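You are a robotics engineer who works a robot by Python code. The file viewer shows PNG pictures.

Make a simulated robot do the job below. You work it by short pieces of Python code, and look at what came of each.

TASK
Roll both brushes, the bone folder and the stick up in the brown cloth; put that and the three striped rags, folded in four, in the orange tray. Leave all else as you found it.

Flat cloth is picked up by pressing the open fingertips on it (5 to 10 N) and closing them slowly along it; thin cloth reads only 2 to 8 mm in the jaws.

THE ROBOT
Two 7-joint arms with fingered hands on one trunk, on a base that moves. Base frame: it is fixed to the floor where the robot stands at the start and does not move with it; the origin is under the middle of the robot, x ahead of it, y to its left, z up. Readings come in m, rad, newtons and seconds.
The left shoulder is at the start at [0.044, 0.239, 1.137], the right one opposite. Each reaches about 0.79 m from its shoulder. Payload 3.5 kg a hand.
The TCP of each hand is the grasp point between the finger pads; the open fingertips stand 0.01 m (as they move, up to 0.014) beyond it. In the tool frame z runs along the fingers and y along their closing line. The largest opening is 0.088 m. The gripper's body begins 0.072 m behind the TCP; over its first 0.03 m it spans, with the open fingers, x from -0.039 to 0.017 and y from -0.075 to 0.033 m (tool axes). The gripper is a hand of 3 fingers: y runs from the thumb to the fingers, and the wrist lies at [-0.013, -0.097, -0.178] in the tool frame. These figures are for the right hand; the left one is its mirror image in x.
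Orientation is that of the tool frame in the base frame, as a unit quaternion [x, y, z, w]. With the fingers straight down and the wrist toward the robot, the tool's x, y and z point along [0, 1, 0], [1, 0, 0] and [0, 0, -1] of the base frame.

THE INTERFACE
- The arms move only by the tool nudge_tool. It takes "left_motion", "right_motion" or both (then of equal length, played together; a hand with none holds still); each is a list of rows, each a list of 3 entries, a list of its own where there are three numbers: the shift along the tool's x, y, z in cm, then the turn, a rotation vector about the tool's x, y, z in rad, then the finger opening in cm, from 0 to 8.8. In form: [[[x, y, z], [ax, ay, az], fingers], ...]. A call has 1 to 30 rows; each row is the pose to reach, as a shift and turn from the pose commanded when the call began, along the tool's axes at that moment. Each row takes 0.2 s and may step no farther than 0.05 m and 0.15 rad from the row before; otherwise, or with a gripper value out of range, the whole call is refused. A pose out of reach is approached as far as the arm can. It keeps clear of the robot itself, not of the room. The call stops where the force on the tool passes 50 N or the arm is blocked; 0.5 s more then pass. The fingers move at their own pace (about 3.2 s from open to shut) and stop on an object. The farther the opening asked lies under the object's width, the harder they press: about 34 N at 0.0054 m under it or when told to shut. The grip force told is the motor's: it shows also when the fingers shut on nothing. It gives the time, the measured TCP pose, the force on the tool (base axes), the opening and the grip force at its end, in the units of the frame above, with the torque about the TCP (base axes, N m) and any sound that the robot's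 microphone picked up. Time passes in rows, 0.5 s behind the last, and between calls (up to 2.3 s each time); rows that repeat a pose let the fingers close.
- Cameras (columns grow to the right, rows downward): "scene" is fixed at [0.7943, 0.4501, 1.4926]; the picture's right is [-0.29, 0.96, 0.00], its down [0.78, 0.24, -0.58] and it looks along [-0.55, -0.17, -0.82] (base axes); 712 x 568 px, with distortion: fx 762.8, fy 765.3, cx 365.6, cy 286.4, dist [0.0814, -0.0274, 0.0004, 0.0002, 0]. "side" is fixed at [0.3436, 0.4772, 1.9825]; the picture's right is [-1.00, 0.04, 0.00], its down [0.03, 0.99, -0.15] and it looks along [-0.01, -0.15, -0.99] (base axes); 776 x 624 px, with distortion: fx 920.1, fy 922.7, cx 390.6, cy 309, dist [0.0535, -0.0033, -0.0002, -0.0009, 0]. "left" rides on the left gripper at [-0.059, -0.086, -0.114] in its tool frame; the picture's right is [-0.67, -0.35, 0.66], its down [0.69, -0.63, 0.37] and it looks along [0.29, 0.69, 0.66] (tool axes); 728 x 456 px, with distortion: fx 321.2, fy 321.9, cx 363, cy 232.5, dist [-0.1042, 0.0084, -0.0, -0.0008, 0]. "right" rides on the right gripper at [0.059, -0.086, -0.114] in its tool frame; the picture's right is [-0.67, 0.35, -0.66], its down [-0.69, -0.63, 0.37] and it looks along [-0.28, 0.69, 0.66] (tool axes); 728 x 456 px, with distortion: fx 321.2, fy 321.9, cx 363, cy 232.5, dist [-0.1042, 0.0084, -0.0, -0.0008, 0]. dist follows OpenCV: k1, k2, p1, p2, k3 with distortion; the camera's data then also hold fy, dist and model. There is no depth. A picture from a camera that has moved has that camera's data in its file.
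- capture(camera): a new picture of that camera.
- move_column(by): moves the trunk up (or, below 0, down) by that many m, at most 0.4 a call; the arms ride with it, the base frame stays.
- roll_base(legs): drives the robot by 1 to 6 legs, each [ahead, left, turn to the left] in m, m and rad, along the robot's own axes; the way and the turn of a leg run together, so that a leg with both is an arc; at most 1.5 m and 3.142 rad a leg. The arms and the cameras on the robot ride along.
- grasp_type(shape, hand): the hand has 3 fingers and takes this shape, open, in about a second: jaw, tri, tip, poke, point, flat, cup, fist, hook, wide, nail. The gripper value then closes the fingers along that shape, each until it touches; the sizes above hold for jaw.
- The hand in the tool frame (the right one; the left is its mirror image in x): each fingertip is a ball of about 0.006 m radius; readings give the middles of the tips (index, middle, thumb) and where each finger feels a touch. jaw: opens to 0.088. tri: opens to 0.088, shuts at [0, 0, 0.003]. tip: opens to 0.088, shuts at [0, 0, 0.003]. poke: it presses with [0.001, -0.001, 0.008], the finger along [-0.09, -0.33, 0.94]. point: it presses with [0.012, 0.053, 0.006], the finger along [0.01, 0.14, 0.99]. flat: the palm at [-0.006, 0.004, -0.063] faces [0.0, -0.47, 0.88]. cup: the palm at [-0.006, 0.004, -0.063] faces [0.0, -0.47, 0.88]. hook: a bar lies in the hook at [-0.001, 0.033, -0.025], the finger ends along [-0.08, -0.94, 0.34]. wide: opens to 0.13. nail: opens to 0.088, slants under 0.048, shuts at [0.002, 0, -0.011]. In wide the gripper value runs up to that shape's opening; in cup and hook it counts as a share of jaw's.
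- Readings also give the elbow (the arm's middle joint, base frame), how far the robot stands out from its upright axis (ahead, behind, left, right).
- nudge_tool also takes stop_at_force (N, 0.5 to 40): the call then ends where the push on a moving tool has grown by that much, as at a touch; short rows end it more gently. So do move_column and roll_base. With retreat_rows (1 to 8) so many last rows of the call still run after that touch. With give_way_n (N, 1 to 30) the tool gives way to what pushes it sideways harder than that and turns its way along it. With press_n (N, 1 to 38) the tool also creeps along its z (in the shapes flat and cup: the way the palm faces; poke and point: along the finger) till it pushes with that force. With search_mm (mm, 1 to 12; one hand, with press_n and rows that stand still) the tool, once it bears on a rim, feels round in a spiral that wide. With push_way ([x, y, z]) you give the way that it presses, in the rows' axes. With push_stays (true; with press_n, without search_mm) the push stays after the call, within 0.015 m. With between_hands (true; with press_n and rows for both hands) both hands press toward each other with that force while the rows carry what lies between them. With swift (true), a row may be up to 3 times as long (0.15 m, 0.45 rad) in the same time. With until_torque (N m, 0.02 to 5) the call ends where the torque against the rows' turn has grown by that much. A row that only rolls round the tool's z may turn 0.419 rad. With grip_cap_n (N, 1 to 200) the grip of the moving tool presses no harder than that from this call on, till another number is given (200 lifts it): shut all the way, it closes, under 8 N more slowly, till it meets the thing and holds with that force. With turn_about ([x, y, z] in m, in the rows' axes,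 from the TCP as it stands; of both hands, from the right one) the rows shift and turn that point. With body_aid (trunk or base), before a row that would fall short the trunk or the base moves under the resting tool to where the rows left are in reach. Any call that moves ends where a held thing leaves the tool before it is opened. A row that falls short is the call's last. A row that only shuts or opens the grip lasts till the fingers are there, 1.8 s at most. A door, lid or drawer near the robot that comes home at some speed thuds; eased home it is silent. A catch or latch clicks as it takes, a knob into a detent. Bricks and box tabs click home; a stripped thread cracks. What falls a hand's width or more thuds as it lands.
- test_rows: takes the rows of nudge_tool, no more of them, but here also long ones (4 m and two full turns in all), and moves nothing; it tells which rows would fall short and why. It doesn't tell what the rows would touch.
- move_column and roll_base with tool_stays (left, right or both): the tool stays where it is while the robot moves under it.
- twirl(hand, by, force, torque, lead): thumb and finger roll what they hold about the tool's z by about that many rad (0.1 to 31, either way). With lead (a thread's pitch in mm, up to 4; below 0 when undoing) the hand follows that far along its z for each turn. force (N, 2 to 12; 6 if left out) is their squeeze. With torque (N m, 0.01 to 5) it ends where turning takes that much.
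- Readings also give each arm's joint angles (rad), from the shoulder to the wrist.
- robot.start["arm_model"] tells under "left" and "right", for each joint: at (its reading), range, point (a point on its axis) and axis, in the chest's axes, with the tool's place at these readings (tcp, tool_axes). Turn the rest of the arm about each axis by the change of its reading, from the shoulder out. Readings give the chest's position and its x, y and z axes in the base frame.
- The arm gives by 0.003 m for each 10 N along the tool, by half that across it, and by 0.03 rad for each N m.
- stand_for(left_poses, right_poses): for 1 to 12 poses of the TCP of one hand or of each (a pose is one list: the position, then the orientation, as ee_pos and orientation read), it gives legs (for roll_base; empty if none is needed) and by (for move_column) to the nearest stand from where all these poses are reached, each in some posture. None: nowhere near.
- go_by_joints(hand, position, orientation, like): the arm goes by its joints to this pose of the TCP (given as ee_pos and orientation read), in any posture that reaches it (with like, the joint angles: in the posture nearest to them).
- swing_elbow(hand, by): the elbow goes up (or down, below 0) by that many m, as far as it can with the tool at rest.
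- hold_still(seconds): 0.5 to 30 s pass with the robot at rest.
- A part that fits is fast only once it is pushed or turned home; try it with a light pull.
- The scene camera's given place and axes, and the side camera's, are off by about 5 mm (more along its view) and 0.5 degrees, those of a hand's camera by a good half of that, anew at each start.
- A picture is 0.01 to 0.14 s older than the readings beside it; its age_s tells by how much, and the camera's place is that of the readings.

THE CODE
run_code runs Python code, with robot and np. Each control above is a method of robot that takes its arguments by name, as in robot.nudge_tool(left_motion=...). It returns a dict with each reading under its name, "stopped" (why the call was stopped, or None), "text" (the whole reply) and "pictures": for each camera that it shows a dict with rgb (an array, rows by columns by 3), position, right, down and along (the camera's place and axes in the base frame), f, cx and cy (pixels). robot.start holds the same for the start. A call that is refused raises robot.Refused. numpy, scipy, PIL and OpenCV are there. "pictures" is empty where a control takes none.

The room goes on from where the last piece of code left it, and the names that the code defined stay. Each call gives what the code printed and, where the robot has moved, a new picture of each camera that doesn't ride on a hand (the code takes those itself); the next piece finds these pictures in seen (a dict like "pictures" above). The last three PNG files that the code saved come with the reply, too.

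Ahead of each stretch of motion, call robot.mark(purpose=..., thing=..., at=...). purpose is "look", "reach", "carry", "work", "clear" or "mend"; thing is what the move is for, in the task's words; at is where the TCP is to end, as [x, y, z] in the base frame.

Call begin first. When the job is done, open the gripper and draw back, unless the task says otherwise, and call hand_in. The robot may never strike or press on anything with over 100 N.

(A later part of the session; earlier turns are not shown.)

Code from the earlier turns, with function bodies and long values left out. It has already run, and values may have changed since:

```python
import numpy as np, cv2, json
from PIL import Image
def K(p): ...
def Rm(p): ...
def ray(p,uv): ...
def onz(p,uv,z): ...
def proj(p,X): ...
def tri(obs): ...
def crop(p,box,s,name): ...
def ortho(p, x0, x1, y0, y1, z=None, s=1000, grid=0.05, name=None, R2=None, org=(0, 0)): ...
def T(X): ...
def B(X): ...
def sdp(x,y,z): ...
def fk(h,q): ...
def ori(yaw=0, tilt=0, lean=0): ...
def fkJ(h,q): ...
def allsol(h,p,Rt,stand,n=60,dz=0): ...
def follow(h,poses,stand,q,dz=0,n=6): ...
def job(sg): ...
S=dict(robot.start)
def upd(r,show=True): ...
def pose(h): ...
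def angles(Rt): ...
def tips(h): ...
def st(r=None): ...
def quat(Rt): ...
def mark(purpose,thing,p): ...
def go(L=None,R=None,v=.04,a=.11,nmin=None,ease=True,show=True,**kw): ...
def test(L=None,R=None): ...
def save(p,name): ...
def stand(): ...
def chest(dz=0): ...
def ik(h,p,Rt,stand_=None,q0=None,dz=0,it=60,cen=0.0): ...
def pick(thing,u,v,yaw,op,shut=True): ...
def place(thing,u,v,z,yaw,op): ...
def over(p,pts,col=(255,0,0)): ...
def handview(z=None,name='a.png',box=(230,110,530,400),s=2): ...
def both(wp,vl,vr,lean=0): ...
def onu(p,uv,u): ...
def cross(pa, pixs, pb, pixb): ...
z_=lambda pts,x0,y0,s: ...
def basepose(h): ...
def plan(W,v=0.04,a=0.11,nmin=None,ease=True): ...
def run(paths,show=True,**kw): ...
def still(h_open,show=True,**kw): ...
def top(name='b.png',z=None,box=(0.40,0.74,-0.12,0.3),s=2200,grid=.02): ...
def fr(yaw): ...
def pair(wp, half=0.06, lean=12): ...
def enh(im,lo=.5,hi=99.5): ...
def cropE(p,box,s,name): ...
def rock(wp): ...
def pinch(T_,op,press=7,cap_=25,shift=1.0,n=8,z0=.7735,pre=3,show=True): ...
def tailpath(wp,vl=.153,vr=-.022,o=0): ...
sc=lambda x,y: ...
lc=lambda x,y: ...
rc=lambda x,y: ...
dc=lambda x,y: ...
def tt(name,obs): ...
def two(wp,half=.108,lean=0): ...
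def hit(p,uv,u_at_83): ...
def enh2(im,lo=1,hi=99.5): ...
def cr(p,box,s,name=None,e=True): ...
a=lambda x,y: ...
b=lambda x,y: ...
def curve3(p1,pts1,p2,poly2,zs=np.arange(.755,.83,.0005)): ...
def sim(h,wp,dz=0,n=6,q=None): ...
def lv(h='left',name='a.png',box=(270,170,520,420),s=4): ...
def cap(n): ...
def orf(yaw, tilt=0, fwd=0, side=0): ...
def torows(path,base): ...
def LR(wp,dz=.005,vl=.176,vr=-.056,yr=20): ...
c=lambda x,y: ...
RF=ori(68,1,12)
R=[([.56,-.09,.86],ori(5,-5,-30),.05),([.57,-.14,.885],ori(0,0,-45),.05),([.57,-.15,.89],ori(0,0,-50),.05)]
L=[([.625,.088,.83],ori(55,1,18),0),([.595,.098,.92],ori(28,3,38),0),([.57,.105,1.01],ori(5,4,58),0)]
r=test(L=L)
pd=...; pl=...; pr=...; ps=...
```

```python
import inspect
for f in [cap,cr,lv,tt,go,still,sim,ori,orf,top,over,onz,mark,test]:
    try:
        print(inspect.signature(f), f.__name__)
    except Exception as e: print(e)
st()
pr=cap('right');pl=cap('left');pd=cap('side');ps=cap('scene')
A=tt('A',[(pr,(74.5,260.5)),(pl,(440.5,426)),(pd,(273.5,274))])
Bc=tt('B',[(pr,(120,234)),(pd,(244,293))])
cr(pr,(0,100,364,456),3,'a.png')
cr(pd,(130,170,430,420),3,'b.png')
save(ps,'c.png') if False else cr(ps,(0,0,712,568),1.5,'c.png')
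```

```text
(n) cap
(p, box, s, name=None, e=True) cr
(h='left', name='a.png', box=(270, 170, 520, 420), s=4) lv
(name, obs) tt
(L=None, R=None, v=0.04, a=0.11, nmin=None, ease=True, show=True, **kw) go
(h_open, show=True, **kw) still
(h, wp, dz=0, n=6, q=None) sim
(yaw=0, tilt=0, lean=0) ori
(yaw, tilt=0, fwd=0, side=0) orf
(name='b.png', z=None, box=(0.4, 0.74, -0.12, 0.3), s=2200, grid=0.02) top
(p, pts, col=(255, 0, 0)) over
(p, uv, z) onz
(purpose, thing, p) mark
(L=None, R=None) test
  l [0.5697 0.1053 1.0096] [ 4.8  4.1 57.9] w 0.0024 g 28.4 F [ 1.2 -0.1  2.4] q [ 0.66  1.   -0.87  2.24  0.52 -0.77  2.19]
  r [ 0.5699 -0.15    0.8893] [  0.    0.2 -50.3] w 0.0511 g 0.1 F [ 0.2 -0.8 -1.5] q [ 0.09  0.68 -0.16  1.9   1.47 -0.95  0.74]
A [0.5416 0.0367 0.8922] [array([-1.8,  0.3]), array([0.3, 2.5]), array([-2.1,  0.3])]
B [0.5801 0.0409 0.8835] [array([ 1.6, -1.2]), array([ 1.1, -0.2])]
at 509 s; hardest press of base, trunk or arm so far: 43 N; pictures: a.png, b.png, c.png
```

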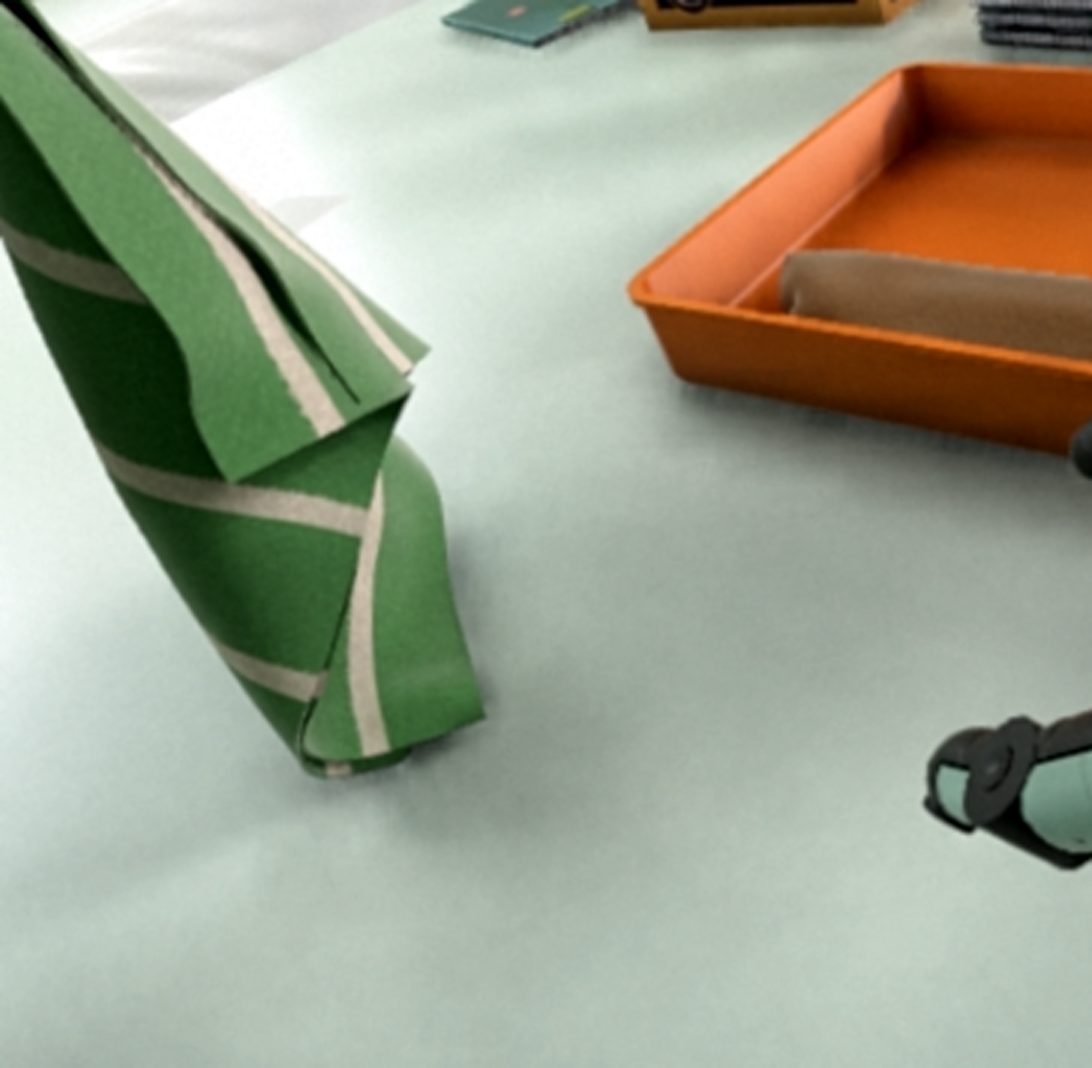

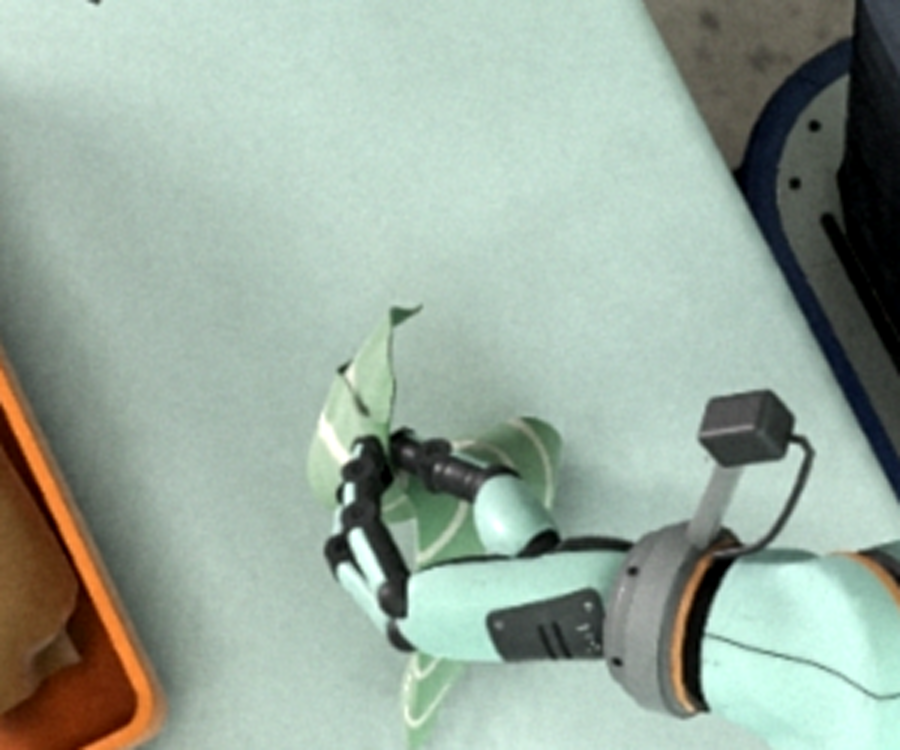

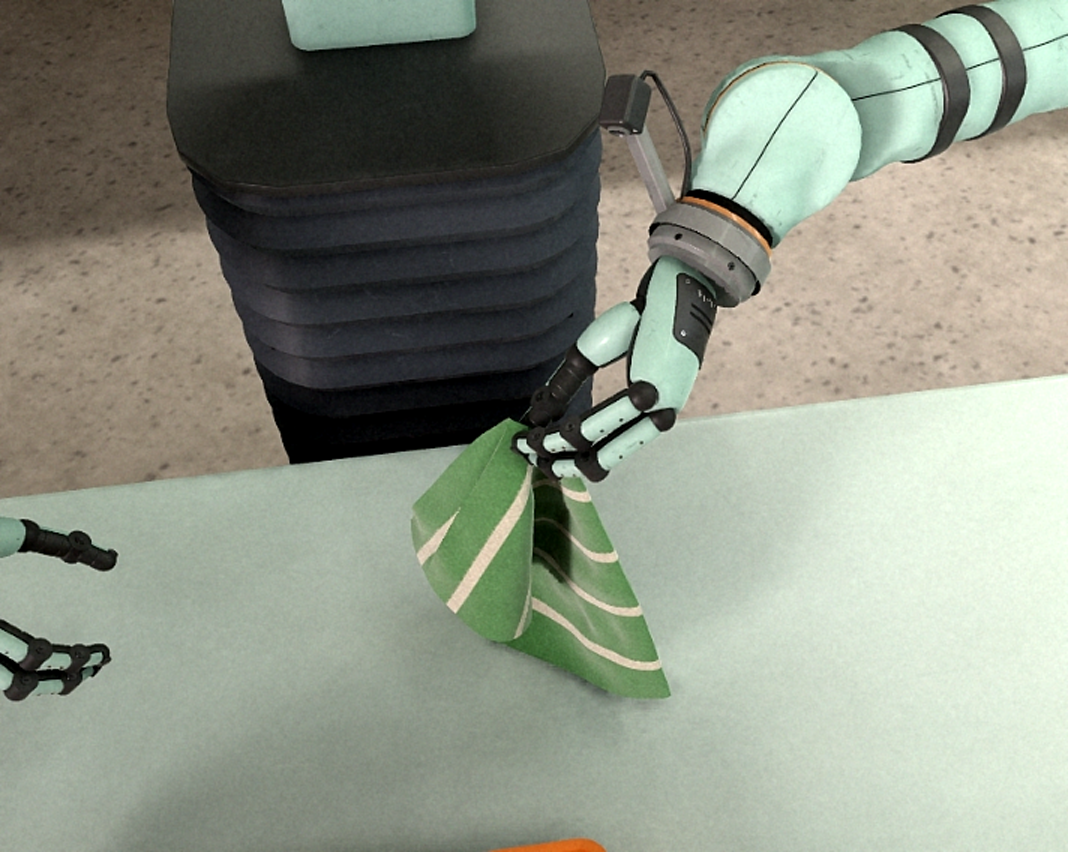

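```python
cr(ps,(255,270,375,440),6,'a.png')
cr(pl,(330,290,560,456),5,'b.png')
cr(pr,(30,150,180,300),7,'c.png')
print(proj(ps,B(A)) , proj(ps,B(Bc)))
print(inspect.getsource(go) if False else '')
```

```text
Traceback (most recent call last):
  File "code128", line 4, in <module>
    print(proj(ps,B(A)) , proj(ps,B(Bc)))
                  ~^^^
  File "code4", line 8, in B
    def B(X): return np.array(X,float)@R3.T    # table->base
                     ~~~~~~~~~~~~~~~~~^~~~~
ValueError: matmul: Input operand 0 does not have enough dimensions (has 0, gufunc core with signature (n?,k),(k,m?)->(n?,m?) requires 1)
at 509 s; hardest press of base, trunk or arm so far: 43 N; pictures: a.png, b.png, c.png
```

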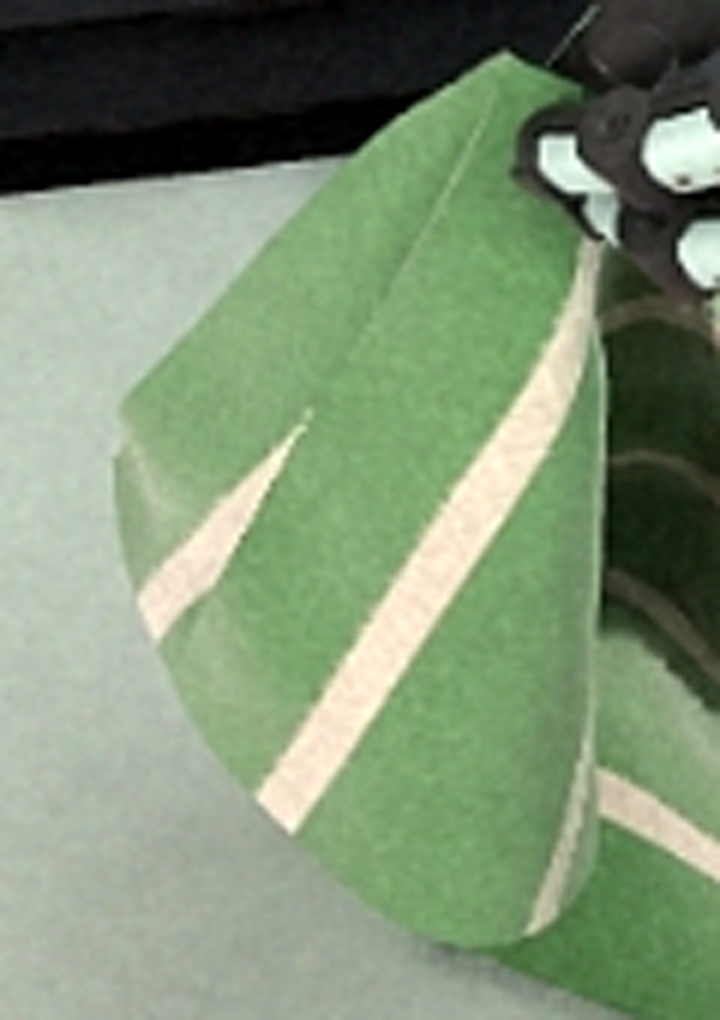

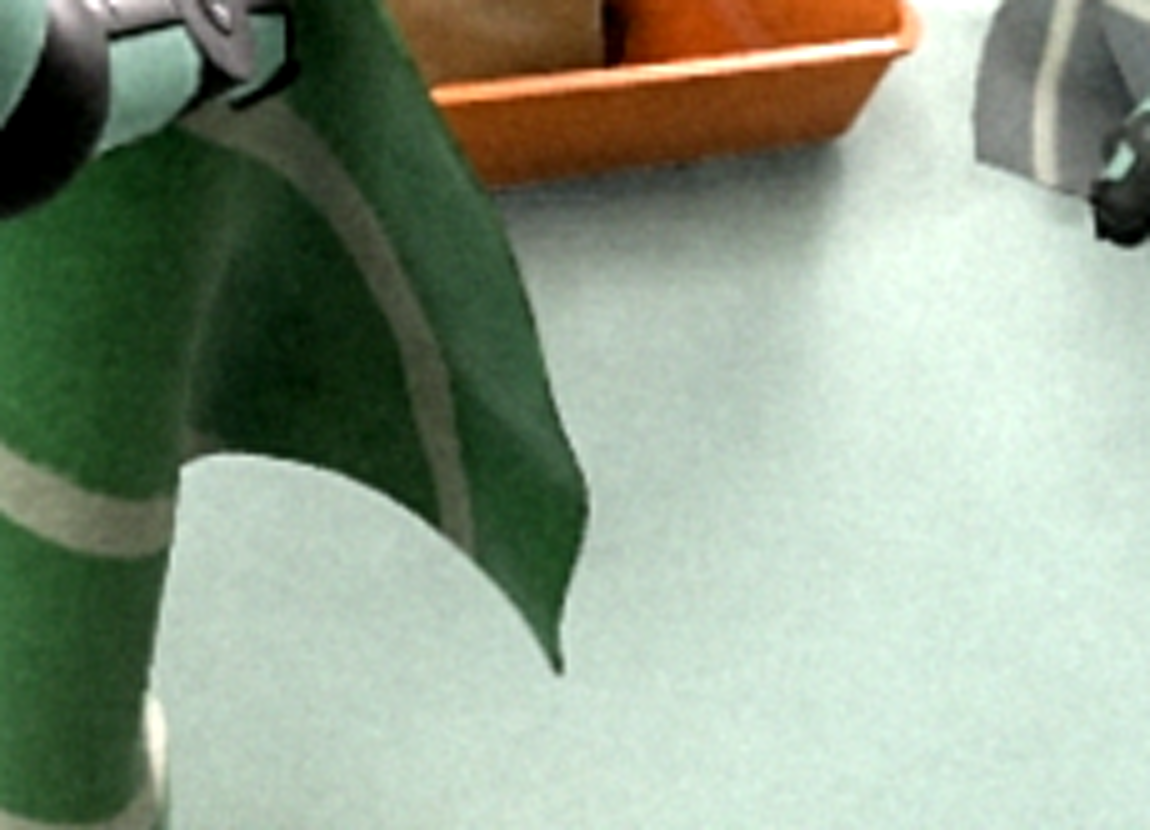

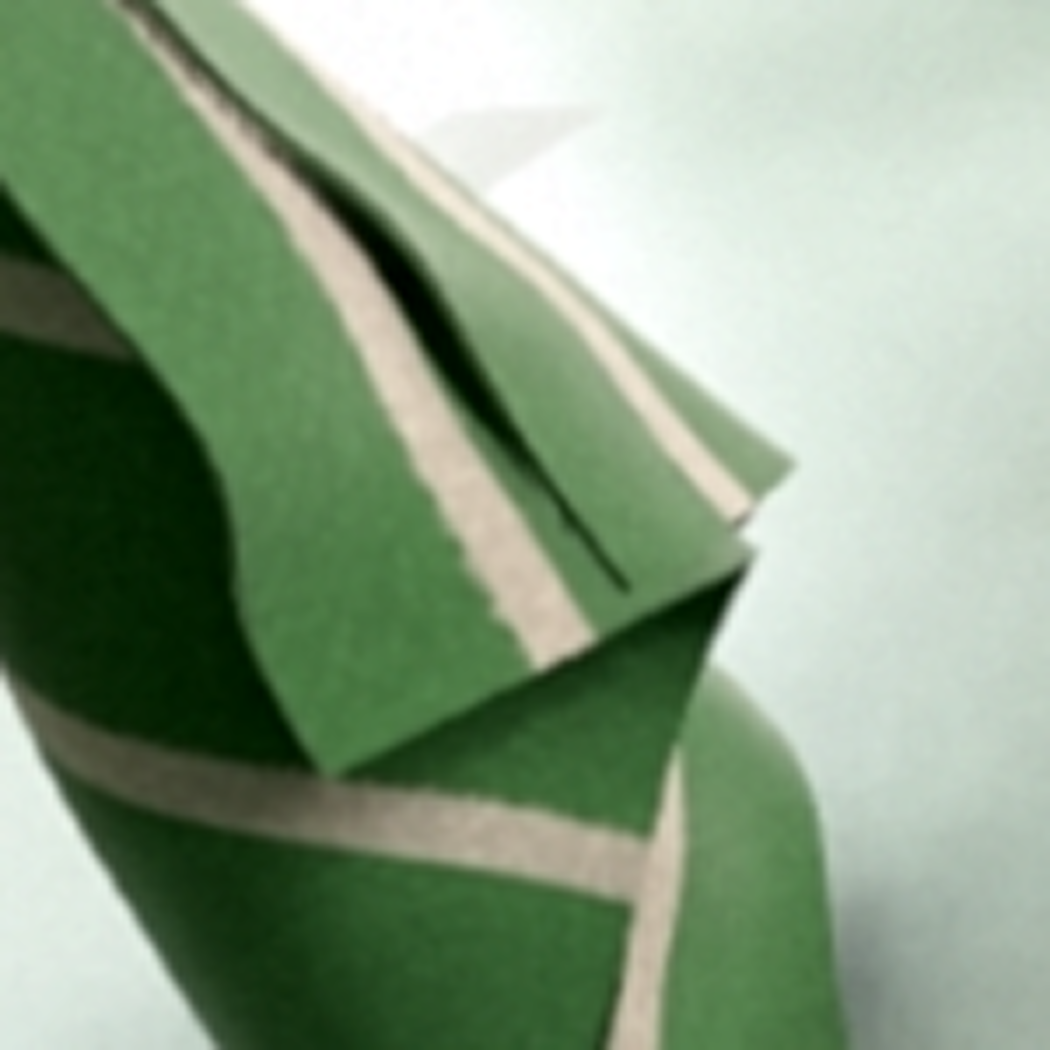

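```python
cr(ps,(320,290,480,480),5,'a.png')
cr(pl,(100,200,500,456),2.7,'b.png')
cr(pd,(200,260,360,440),5,'c.png')
F2=np.array(onz(ps,(446.5,464.5),0.77)); print(F2)
tt('F2',[(ps,(446.5,464.5)),(pd,(268,421))])
```

```text
[0.4862 0.4322 0.77  ]
F2 [0.6314 0.1844 0.7932] [array([-0.4, -0.1]), array([-0. ,  0.3])]
at 509 s; hardest press of base, trunk or arm so far: 43 N; pictures: a.png, b.png, c.png
```

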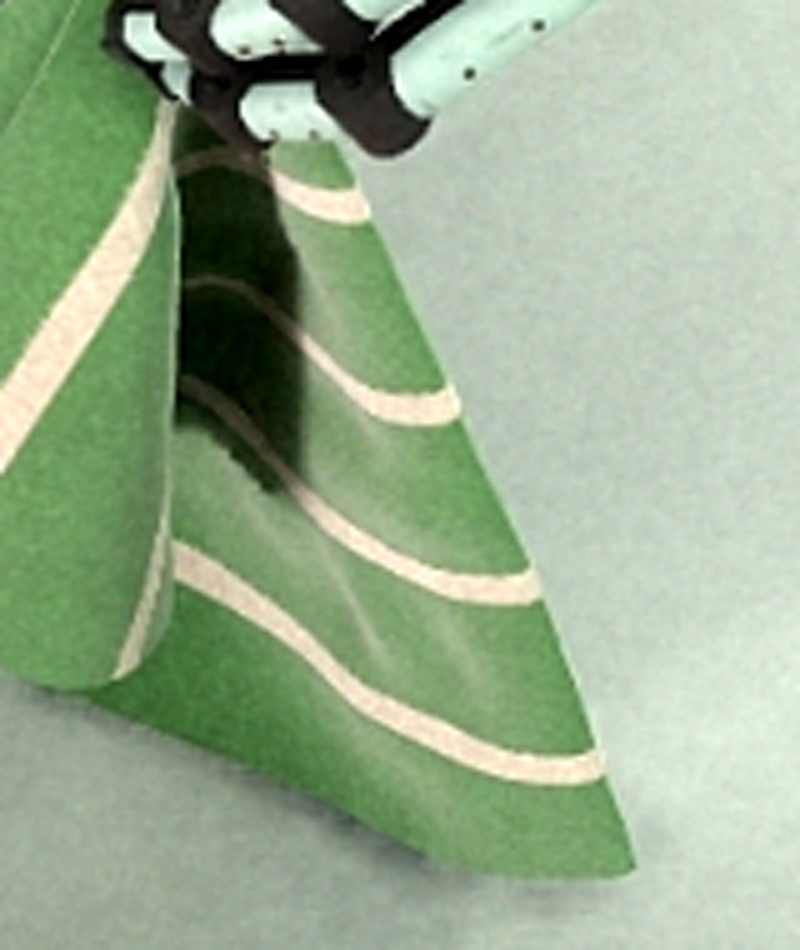

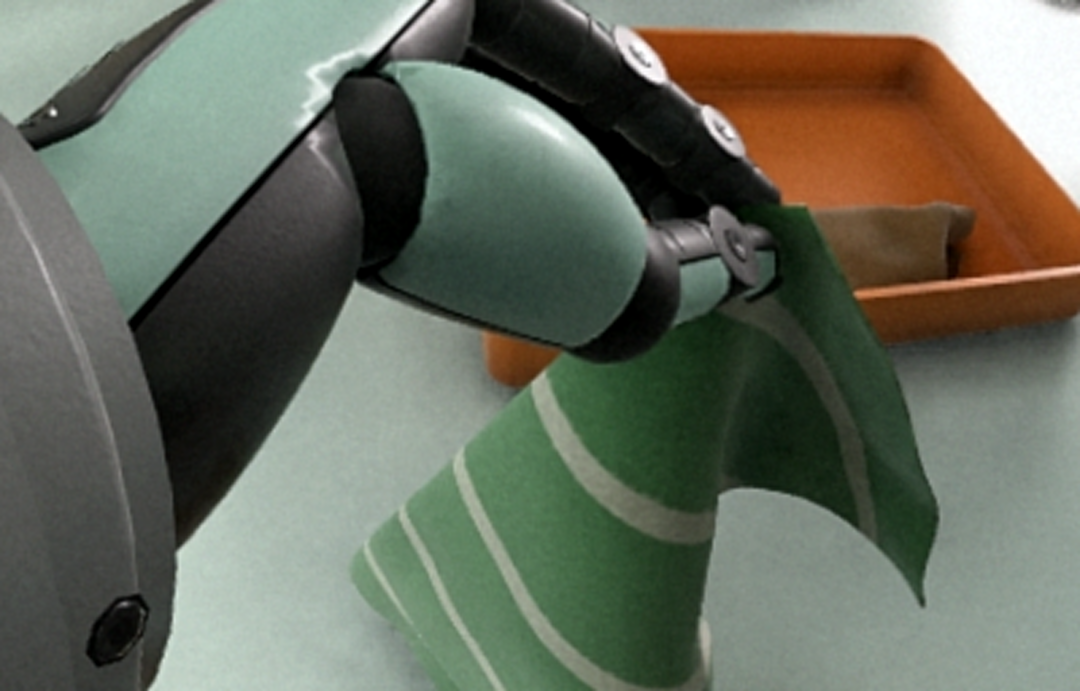

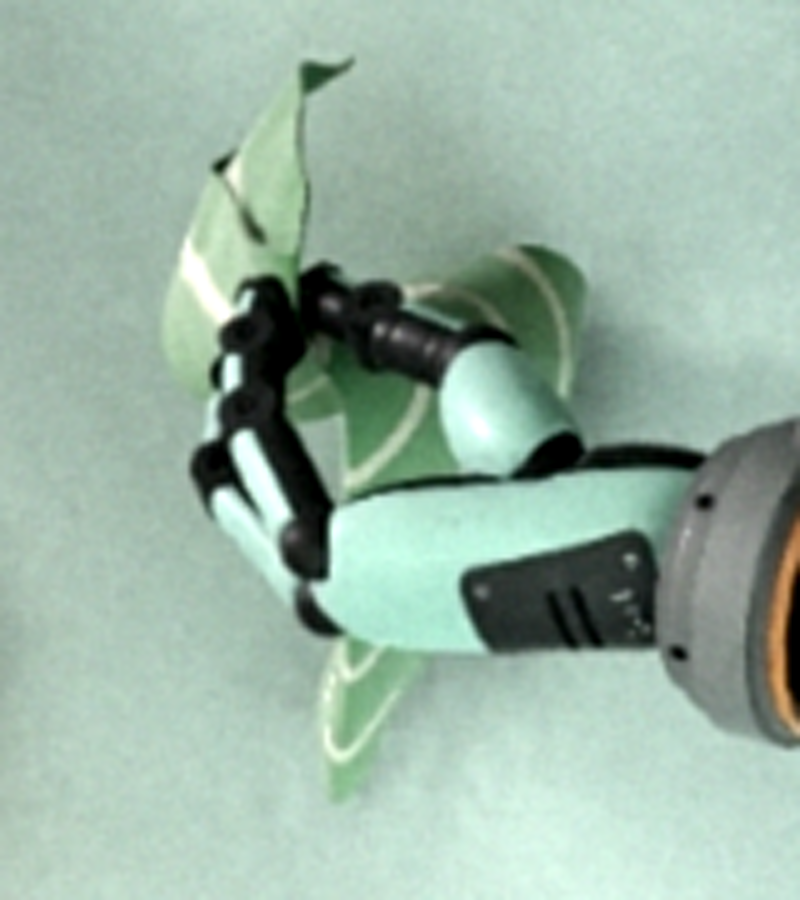

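```python
print(T(S['left_elbow']),T(S['right_elbow']))
for tl in (10,25,35):
    print('tilt',tl)
    sim('left',[((0.55,0.105,1.055),ori(-25,10,45),0),((0.50,0.10,1.06),ori(-95,tl,10),0),((0.455,0.07,0.95),ori(-108,10,0),0),((0.43,-0.06,0.78),ori(-108,10,0),0)],n=2)
print('right')
sim('right',[((0.62,-0.08,0.90),ori(42,0,-40),0.03),((0.57,0.03,0.85),ori(42,0,-40),0.03),((0.68,-0.0,0.95),ori(72,10,0),0),((0.65,-0.13,0.78),ori(72,10,0),0)],n=2)
```

```text
[0.3281 0.5127 1.078 ] [ 0.1969 -0.3751  0.971 ]
tilt 10
l [0.55  0.105 1.055] [-25.  10.  45.] [ 1.42  1.28 -1.54  2.16  1.12 -0.16  1.37] 0.0 [0.37 0.51 1.25]
l [0.5  0.1  1.06] [-95.  10.  10.] [ 2.27  0.87 -2.4   1.93  0.18  0.76  1.16] 0.0 [0.41 0.37 1.41]
l [0.455 0.07  0.95 ] [-108.   10.    0.] [ 1.93  0.78 -2.21  2.02  0.16  0.37  0.97] 0.0 [0.46 0.37 1.32]
l [ 0.43 -0.06  0.78] [-108.   10.    0.] [ 1.49  0.23 -2.1   1.48  0.2   0.19  0.97] 0.0 [0.47 0.25 1.15]
tilt 25
l [0.55  0.105 1.055] [-25.  10.  45.] [ 1.42  1.28 -1.54  2.16  1.12 -0.16  1.37] 0.0 [0.37 0.51 1.25]
l [0.5  0.1  1.06] [-95.  25.  10.] [ 2.02  1.03 -2.21  1.93  0.18  0.82  0.98] 0.0 [0.41 0.43 1.35]
l [0.455 0.07  0.95 ] [-108.   10.    0.] [ 1.92  0.78 -2.21  2.02  0.14  0.37  0.99] 0.0 [0.46 0.37 1.32]
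l [ 0.43 -0.06  0.78] [-108.   10.    0.] [ 1.49  0.23 -2.1   1.48  0.18  0.19  0.99] 0.0 [0.47 0.25 1.15]
tilt 35
l [0.55  0.105 1.055] [-25.  10.  45.] [ 1.42  1.28 -1.54  2.16  1.12 -0.16  1.37] 0.0 [0.37 0.51 1.25]
l [0.5  0.1  1.06] [-95.  35.  10.] [ 1.82  1.1  -2.06  1.91  0.18  0.89  0.86] 0.0 [0.41 0.46 1.31]
l [0.455 0.07  0.95 ] [-108.   10.    0.] [ 1.91  0.79 -2.19  2.02  0.09  0.36  1.04] 0.0 [0.46 0.37 1.32]
l [ 0.43 -0.06  0.78] [-108.   10.    0.] [ 1.49  0.23 -2.09  1.48  0.13  0.19  1.03] 0.0 [0.47 0.25 1.15]
right
r [ 0.62 -0.08  0.9 ] [ 42.  -0. -40.] [ 0.68  0.63 -0.47  1.34  2.03 -1.42  0.22] 0.0 [ 0.36 -0.34  1.02]
r [0.57 0.03 0.85] [ 42.  -0. -40.] [ 0.6   0.45 -0.6   1.46  1.7  -1.21  0.32] 0.0 [ 0.34 -0.29  0.98]
r [ 0.68 -0.    0.95] [72. 10.  0.] [ 0.92  0.48 -0.54  1.36  1.7  -1.38 -0.26] 0.0 [ 0.42 -0.28  1.05]
r [ 0.65 -0.13  0.78] [72. 10.  0.] [ 0.61  0.51 -0.41  1.1   1.79 -1.28 -0.89] 0.0 [ 0.35 -0.31  0.99]
at 509 s; hardest press of base, trunk or arm so far: 43 N; pictures: none, as the robot has not moved
```

```python
Lw=[((0.555,0.105,1.06),ori(-15,8,48),0),((0.50,0.11,1.07),ori(-98,18,8),0)]
Rw=[((0.585,-0.135,0.885),ori(12,0,-48),0.045),((0.625,-0.085,0.875),ori(42,0,-45),0.032)]
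r=test(L=Lw,R=Rw); print(r['text'][:300])
if 'every row' in r['text']:
    mark('reach','green rag, other fold corner',(0.625,-0.085,0.875))
    go(L=Lw,R=Rw,v=0.03,a=0.09)
    robot.hold_still(seconds=0.8)
    pr=cap('right');pl=cap('left');pd=cap('side');ps=cap('scene')
    cr(pr,(0,0,728,456),1.6,'a.png'); cr(pd,(130,120,430,420),3,'b.png'); cr(ps,(150,180,550,500),2.5,'c.png')
```

```text
every row is in reach
left fingertips at the last pose, as now bent (base frame): [[0.404, 0.301, 1.07], [0.416, 0.304, 1.069], [0.407, 0.313, 1.068]]
right fingertips at the last pose, as now bent (base frame): [[0.61, 0.215, 0.877], [0.619, 0.211, 0.867], [0.589, 0.156, 0.873]]
every row is in reach
left fingertips at the last pose, as now bent (base frame): [[0.404, 0.301, 1.07], [0.416, 0.304, 1.069], [0.407, 0.313, 1.068]]
right fingertips at the last pose, as now bent (base frame): [[0.61, 0.215, 0.877], [0.619, 0.211, 0.867], [0.589, 0.156, 0.873]]
t 513.5 stopped: None []
  l [0.4999 0.1107 1.0698] [-98.   18.1   7.9] w 0.0024 g 28.2 F [ 0.4 -0.5  1.4] q [ 1.2   1.08 -1.02  1.96  2.55 -1.12 -0.5 ]
  r [ 0.6248 -0.0847  0.8745] [ 42.1  -0.1 -45.3] w 0.0318 g 0.0 F [ 2.1 -1.   0.1] q [ 0.67  0.56 -0.4   1.18  2.09 -1.51  0.13]
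at 515 s; hardest press of base, trunk or arm so far: 43 N; pictures: scene, side, a.png, b.png, c.png
```

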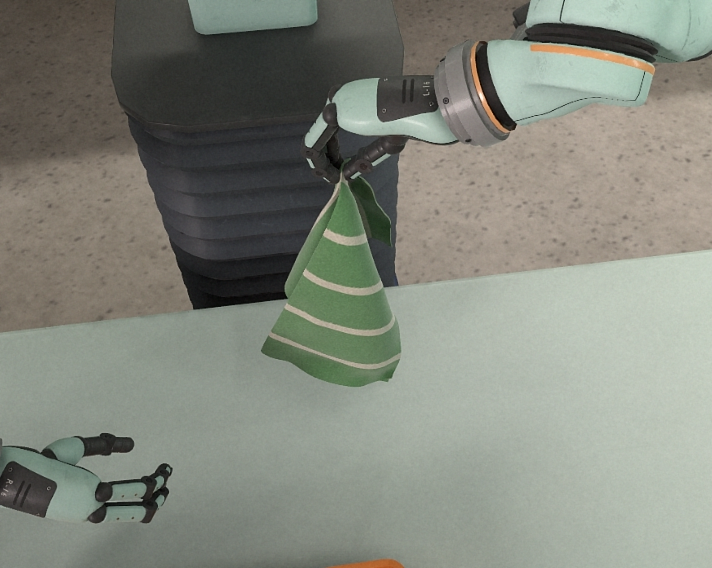

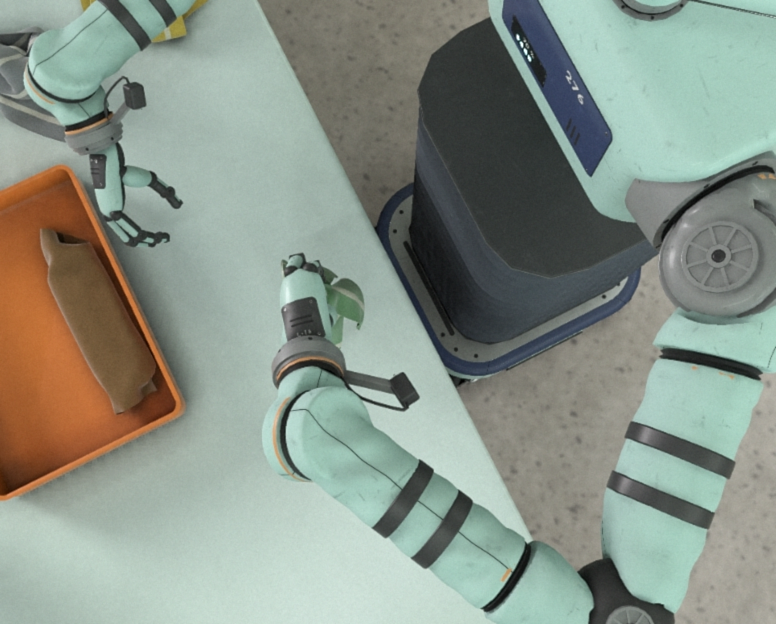

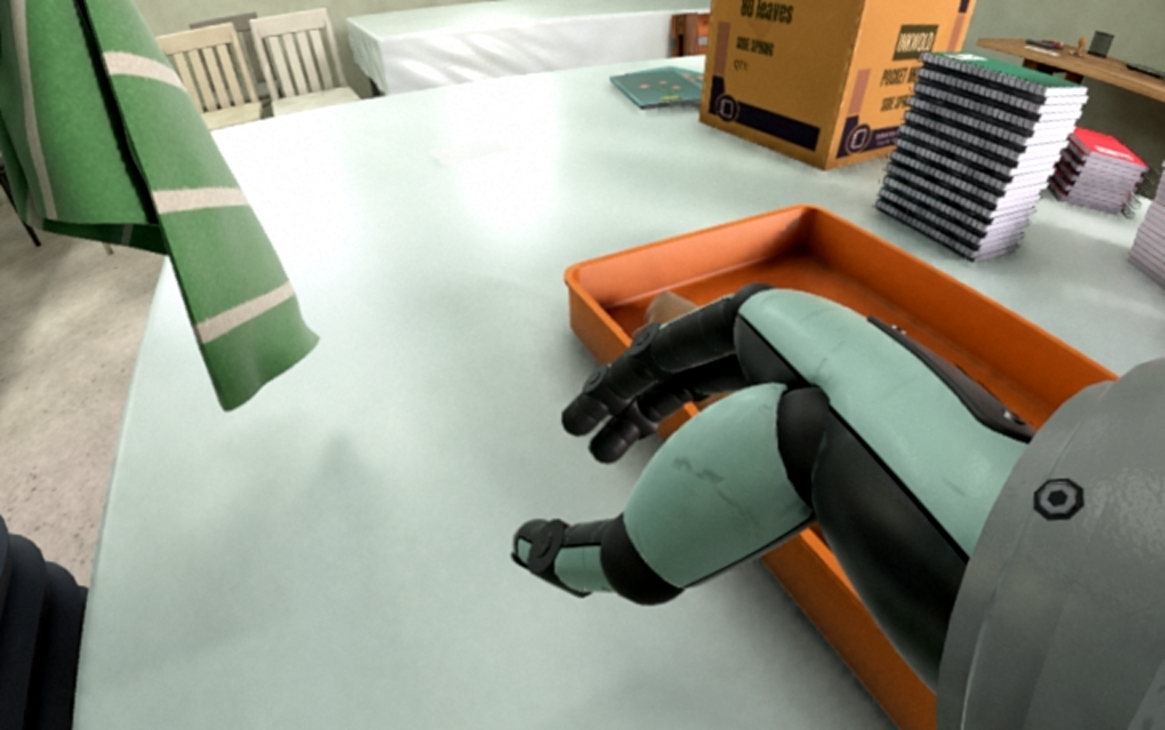

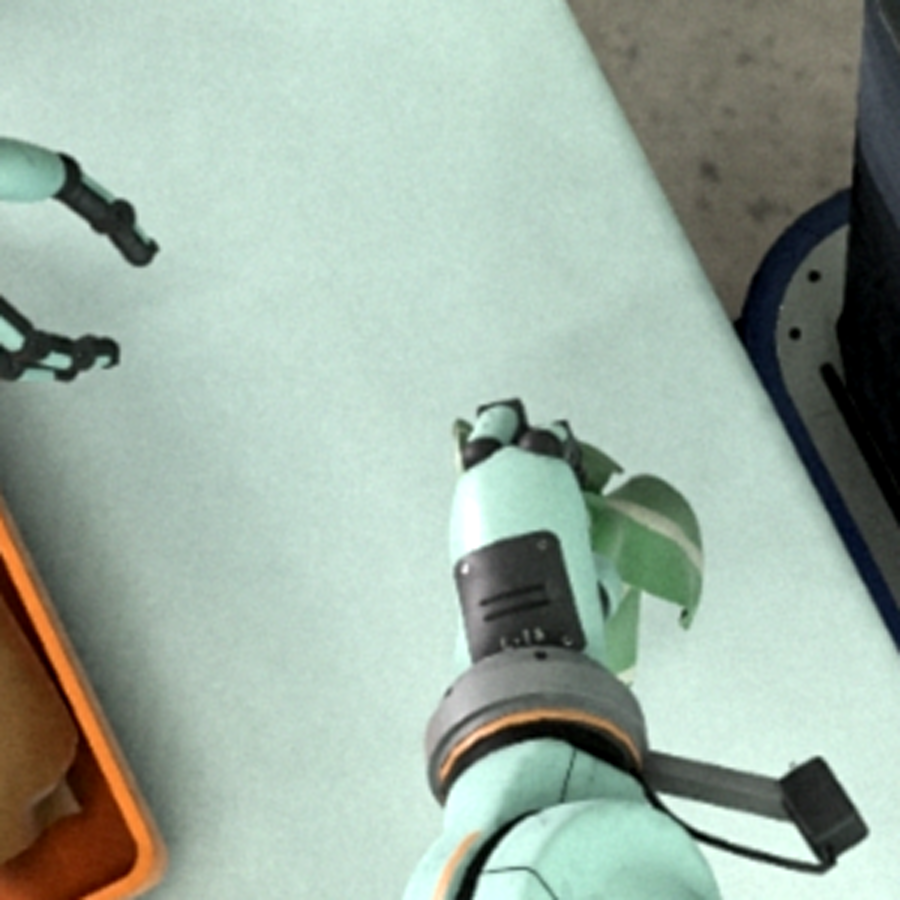

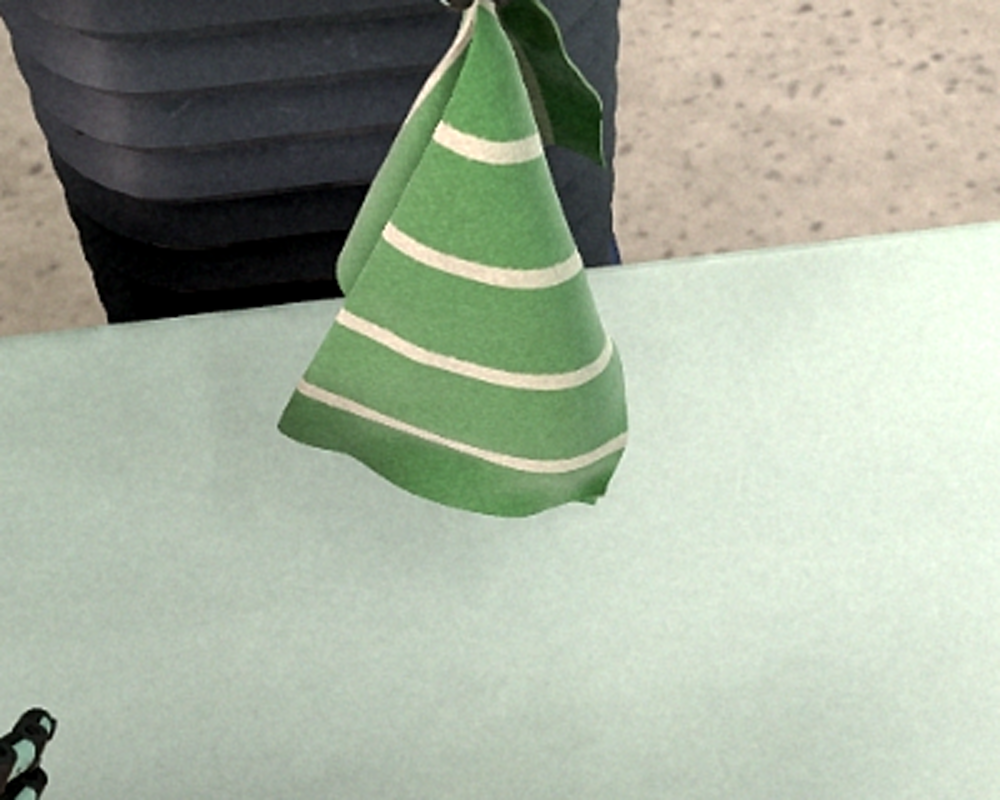

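```python
tt('F2',[(pr,(140.5,256)),(ps,(261,351))])
tt('s5 fold',[(pr,(123.5,208)),(ps,(270.5,333.5))])
tt('s4 fold',[(pr,(97,126)),(ps,(285.5,306))])
tt('s5 bulge',[(pr,(181,181)),(ps,(372,366))])
cr(pl,(0,0,728,456),1.6,'a.png')
```

```text
F2 [0.5221 0.0203 0.8588] [array([-1. , -0.1]), array([0. , 0.6])]
s5 fold [0.524  0.0324 0.8892] [array([-2.6, -0.4]), array([0.1, 1.6])]
s4 fold [0.5276 0.0501 0.9356] [array([-3.7, -0.9]), array([0.4, 2.2])]
s5 bulge [0.5494 0.1238 0.8489] [array([-2.7, -0.6]), array([-0.1,  2.4])]
at 515 s; hardest press of base, trunk or arm so far: 43 N; pictures: a.png
```

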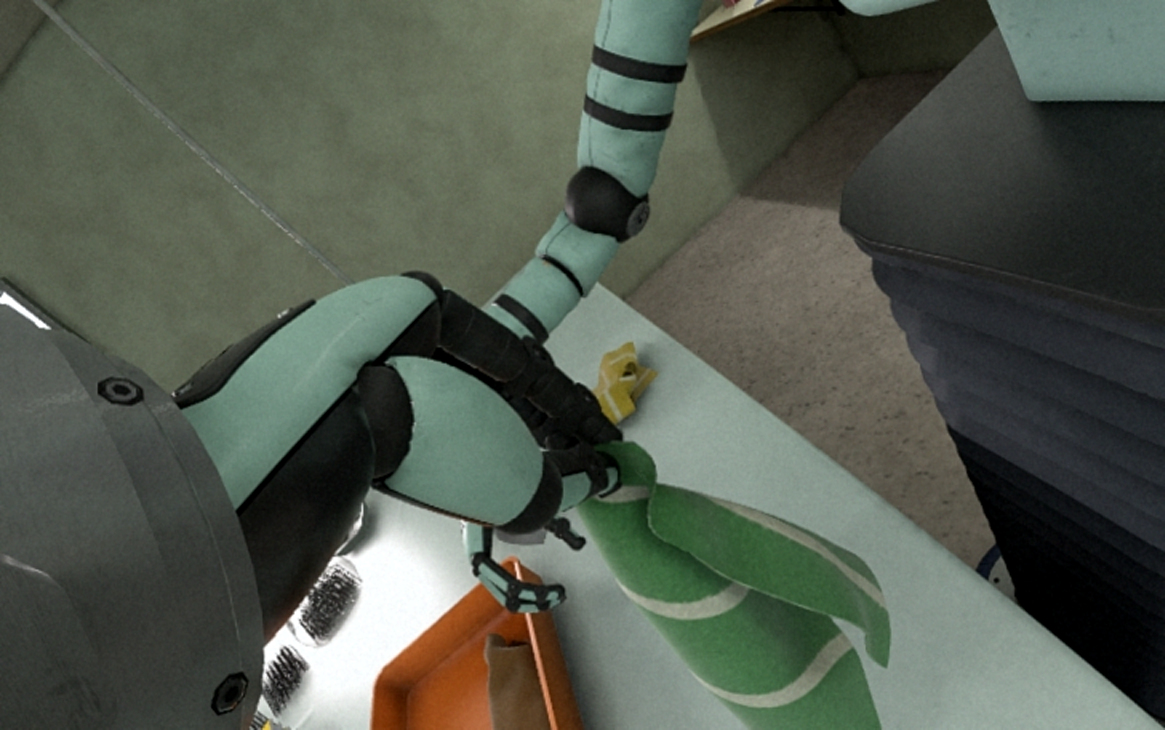

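```python
Rg=ori(-8,0,-60); zax=Rg[:,2] if Rg.shape==(3,3) else None
print(Rg)
Pg=np.array([0.526,0.040,0.868])
zt=np.array([np.sin(np.radians(8))*np.sin(np.radians(60)),np.cos(np.radians(8))*np.sin(np.radians(60)),-0.5])
pre=Pg-0.05*zt
mark('reach','green rag, other fold corner',Pg)
go(R=[((0.55,-0.06,0.895),ori(10,0,-55),0.034),(pre,Rg,0.034)],v=0.035,a=0.11)
pr=cap('right');ps=cap('scene')
cr(pr,(200,130,520,420),3.5,'a.png'); cr(ps,(150,250,400,450),4,'b.png')
print(tips('right'))
```

```text
[[ 0.0696  0.9903  0.1205]
 [ 0.4951 -0.1392  0.8576]
 [ 0.866   0.     -0.5   ]]
t 517.3 stopped: None []
  l [0.5    0.1108 1.0697] [-98.   18.    7.8] w 0.0024 g 27.6 F [ 0.  -0.4  1. ] q [ 1.2   1.08 -1.02  1.96  2.55 -1.12 -0.5 ]
  r [ 0.5205 -0.0026  0.8928] [ -8.3  -0.2 -59.8] w 0.0336 g 0.0 F [-1.1 -1.6  0.7] q [-0.08  0.25 -0.34  2.11  0.82 -0.91  1.07]
[[ 0.5441 -0.0009  0.8945]
 [ 0.5436 -0.0077  0.8839]
 [ 0.4978  0.0023  0.8915]]
at 517 s; hardest press of base, trunk or arm so far: 43 N; pictures: scene, side, a.png, b.png
```

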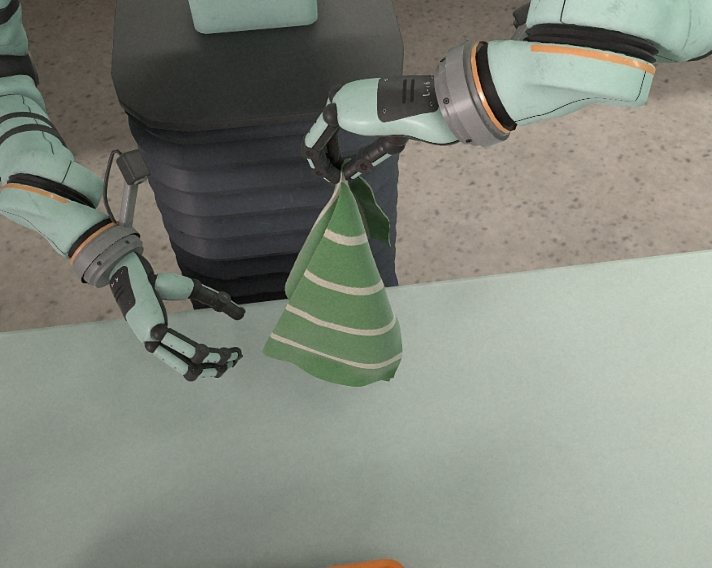

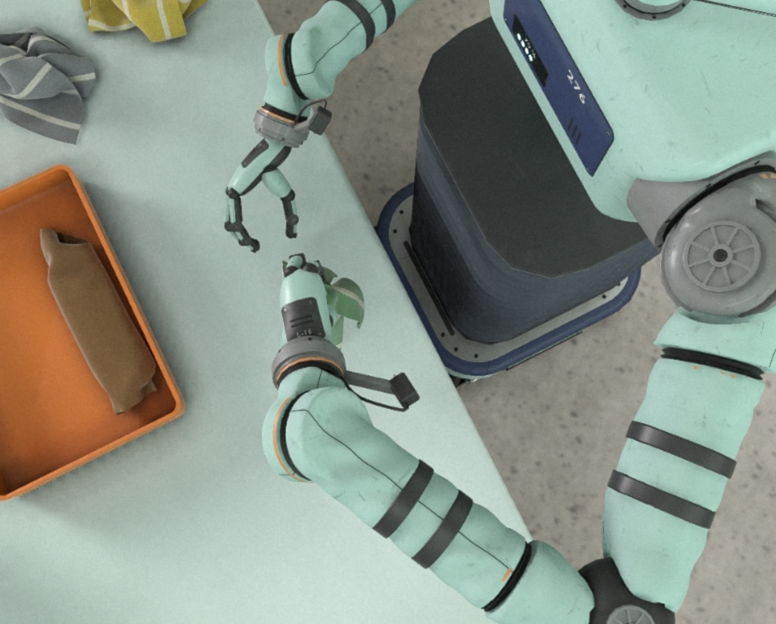

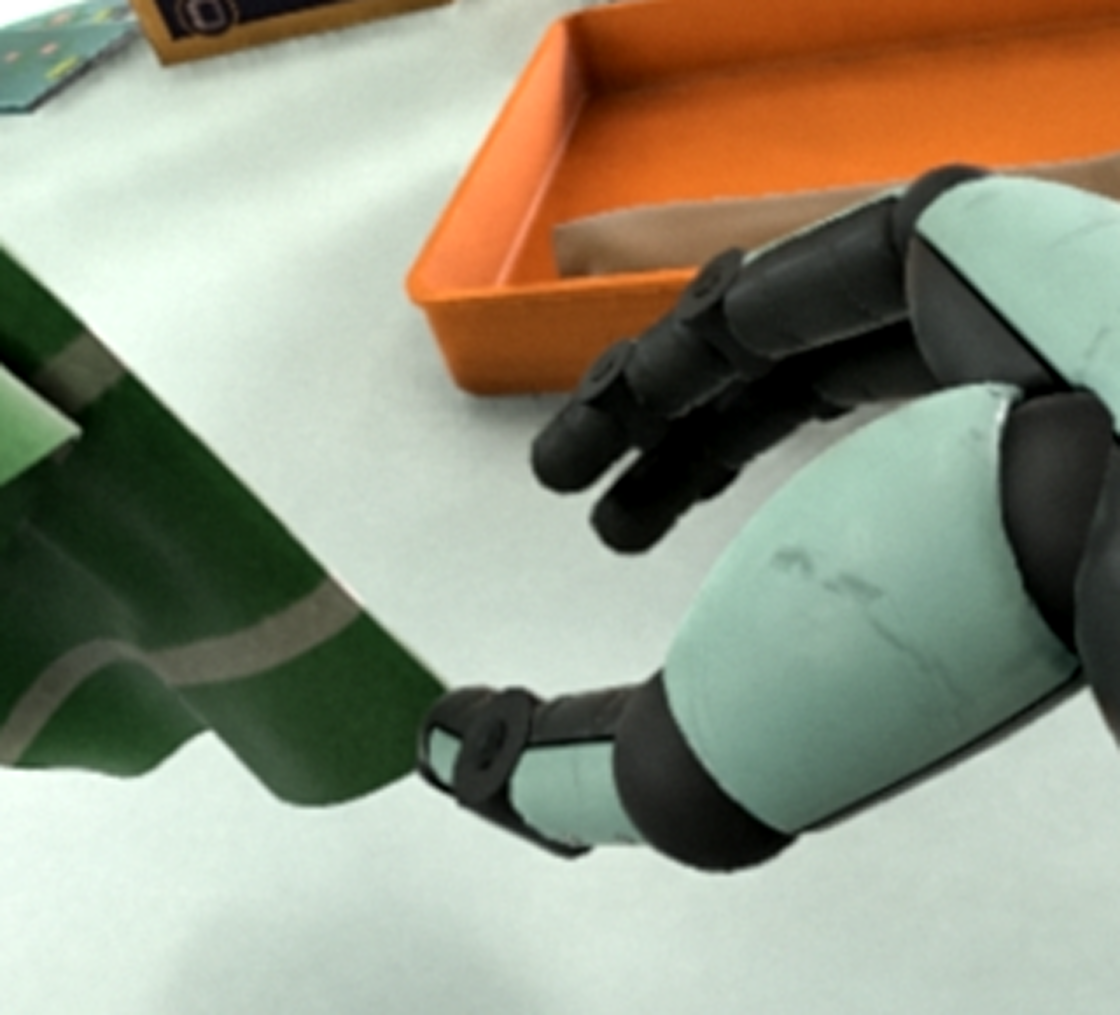

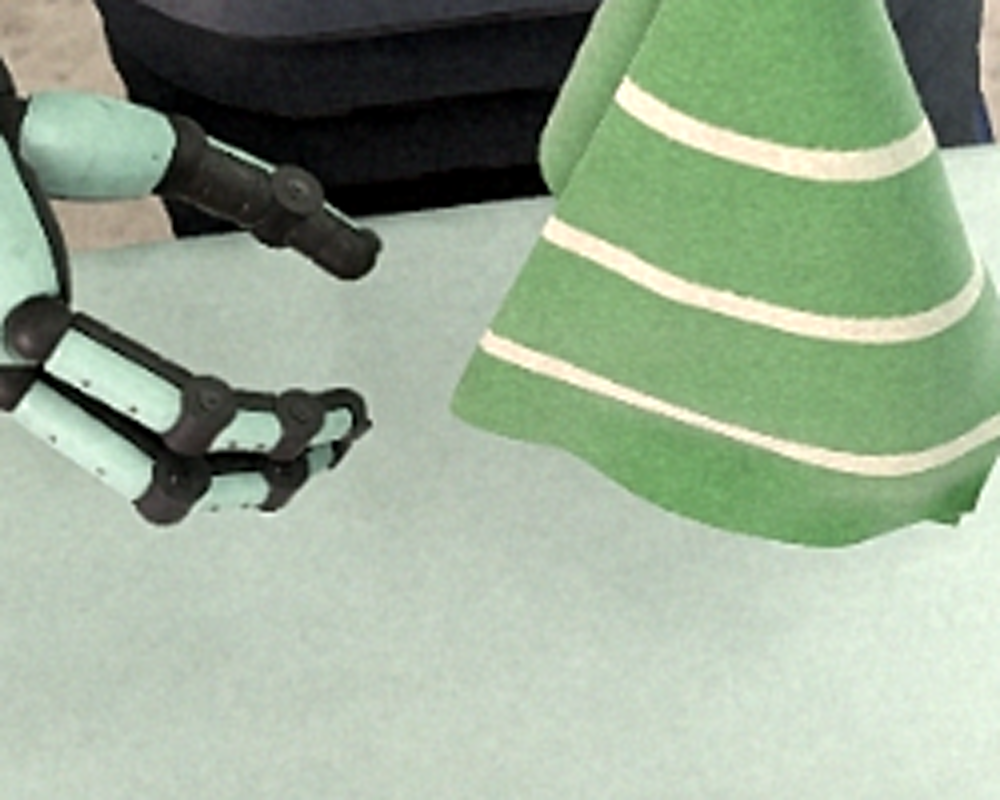

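```python
tt('s5',[(pr,(298.6,300)),(ps,(270.75,335))])
tt('s4',[(pr,(230.5,231)),(ps,(286.3,307))])
Pg=np.array([0.524,0.042,0.868])
go(R=[(Pg,Rg,0.034)],v=0.02,show=False)
still({'right':[0.02,0.008,0,0,0]},grip_cap_n=28)
pr=cap('right');ps=cap('scene')
cr(pr,(200,130,520,420),3.5,'a.png'); cr(ps,(150,250,400,450),4,'b.png')
```

```text
s5 [0.5242 0.0313 0.8882] [array([-2.5,  0.5]), array([-1.1,  0.9])]
s4 [0.5266 0.0496 0.9344] [array([-2.8,  0.3]), array([-1. ,  1.1])]
t 521.7 stopped: None []
  l [0.4998 0.1111 1.0697] [-98.1  18.1   7.8] w 0.0024 g 28.4 F [-0.2 -0.9  1. ] q [ 1.21  1.08 -1.02  1.96  2.55 -1.12 -0.5 ]
  r [0.524  0.0416 0.8683] [ -7.9   0.1 -60.3] w 0.0035 g 27.7 F [ 0.8 -1.3  0.4] q [-0.02  0.22 -0.48  2.    0.64 -0.77  1.14]
at 523 s; hardest press of base, trunk or arm so far: 43 N; pictures: scene, side, a.png, b.png
```

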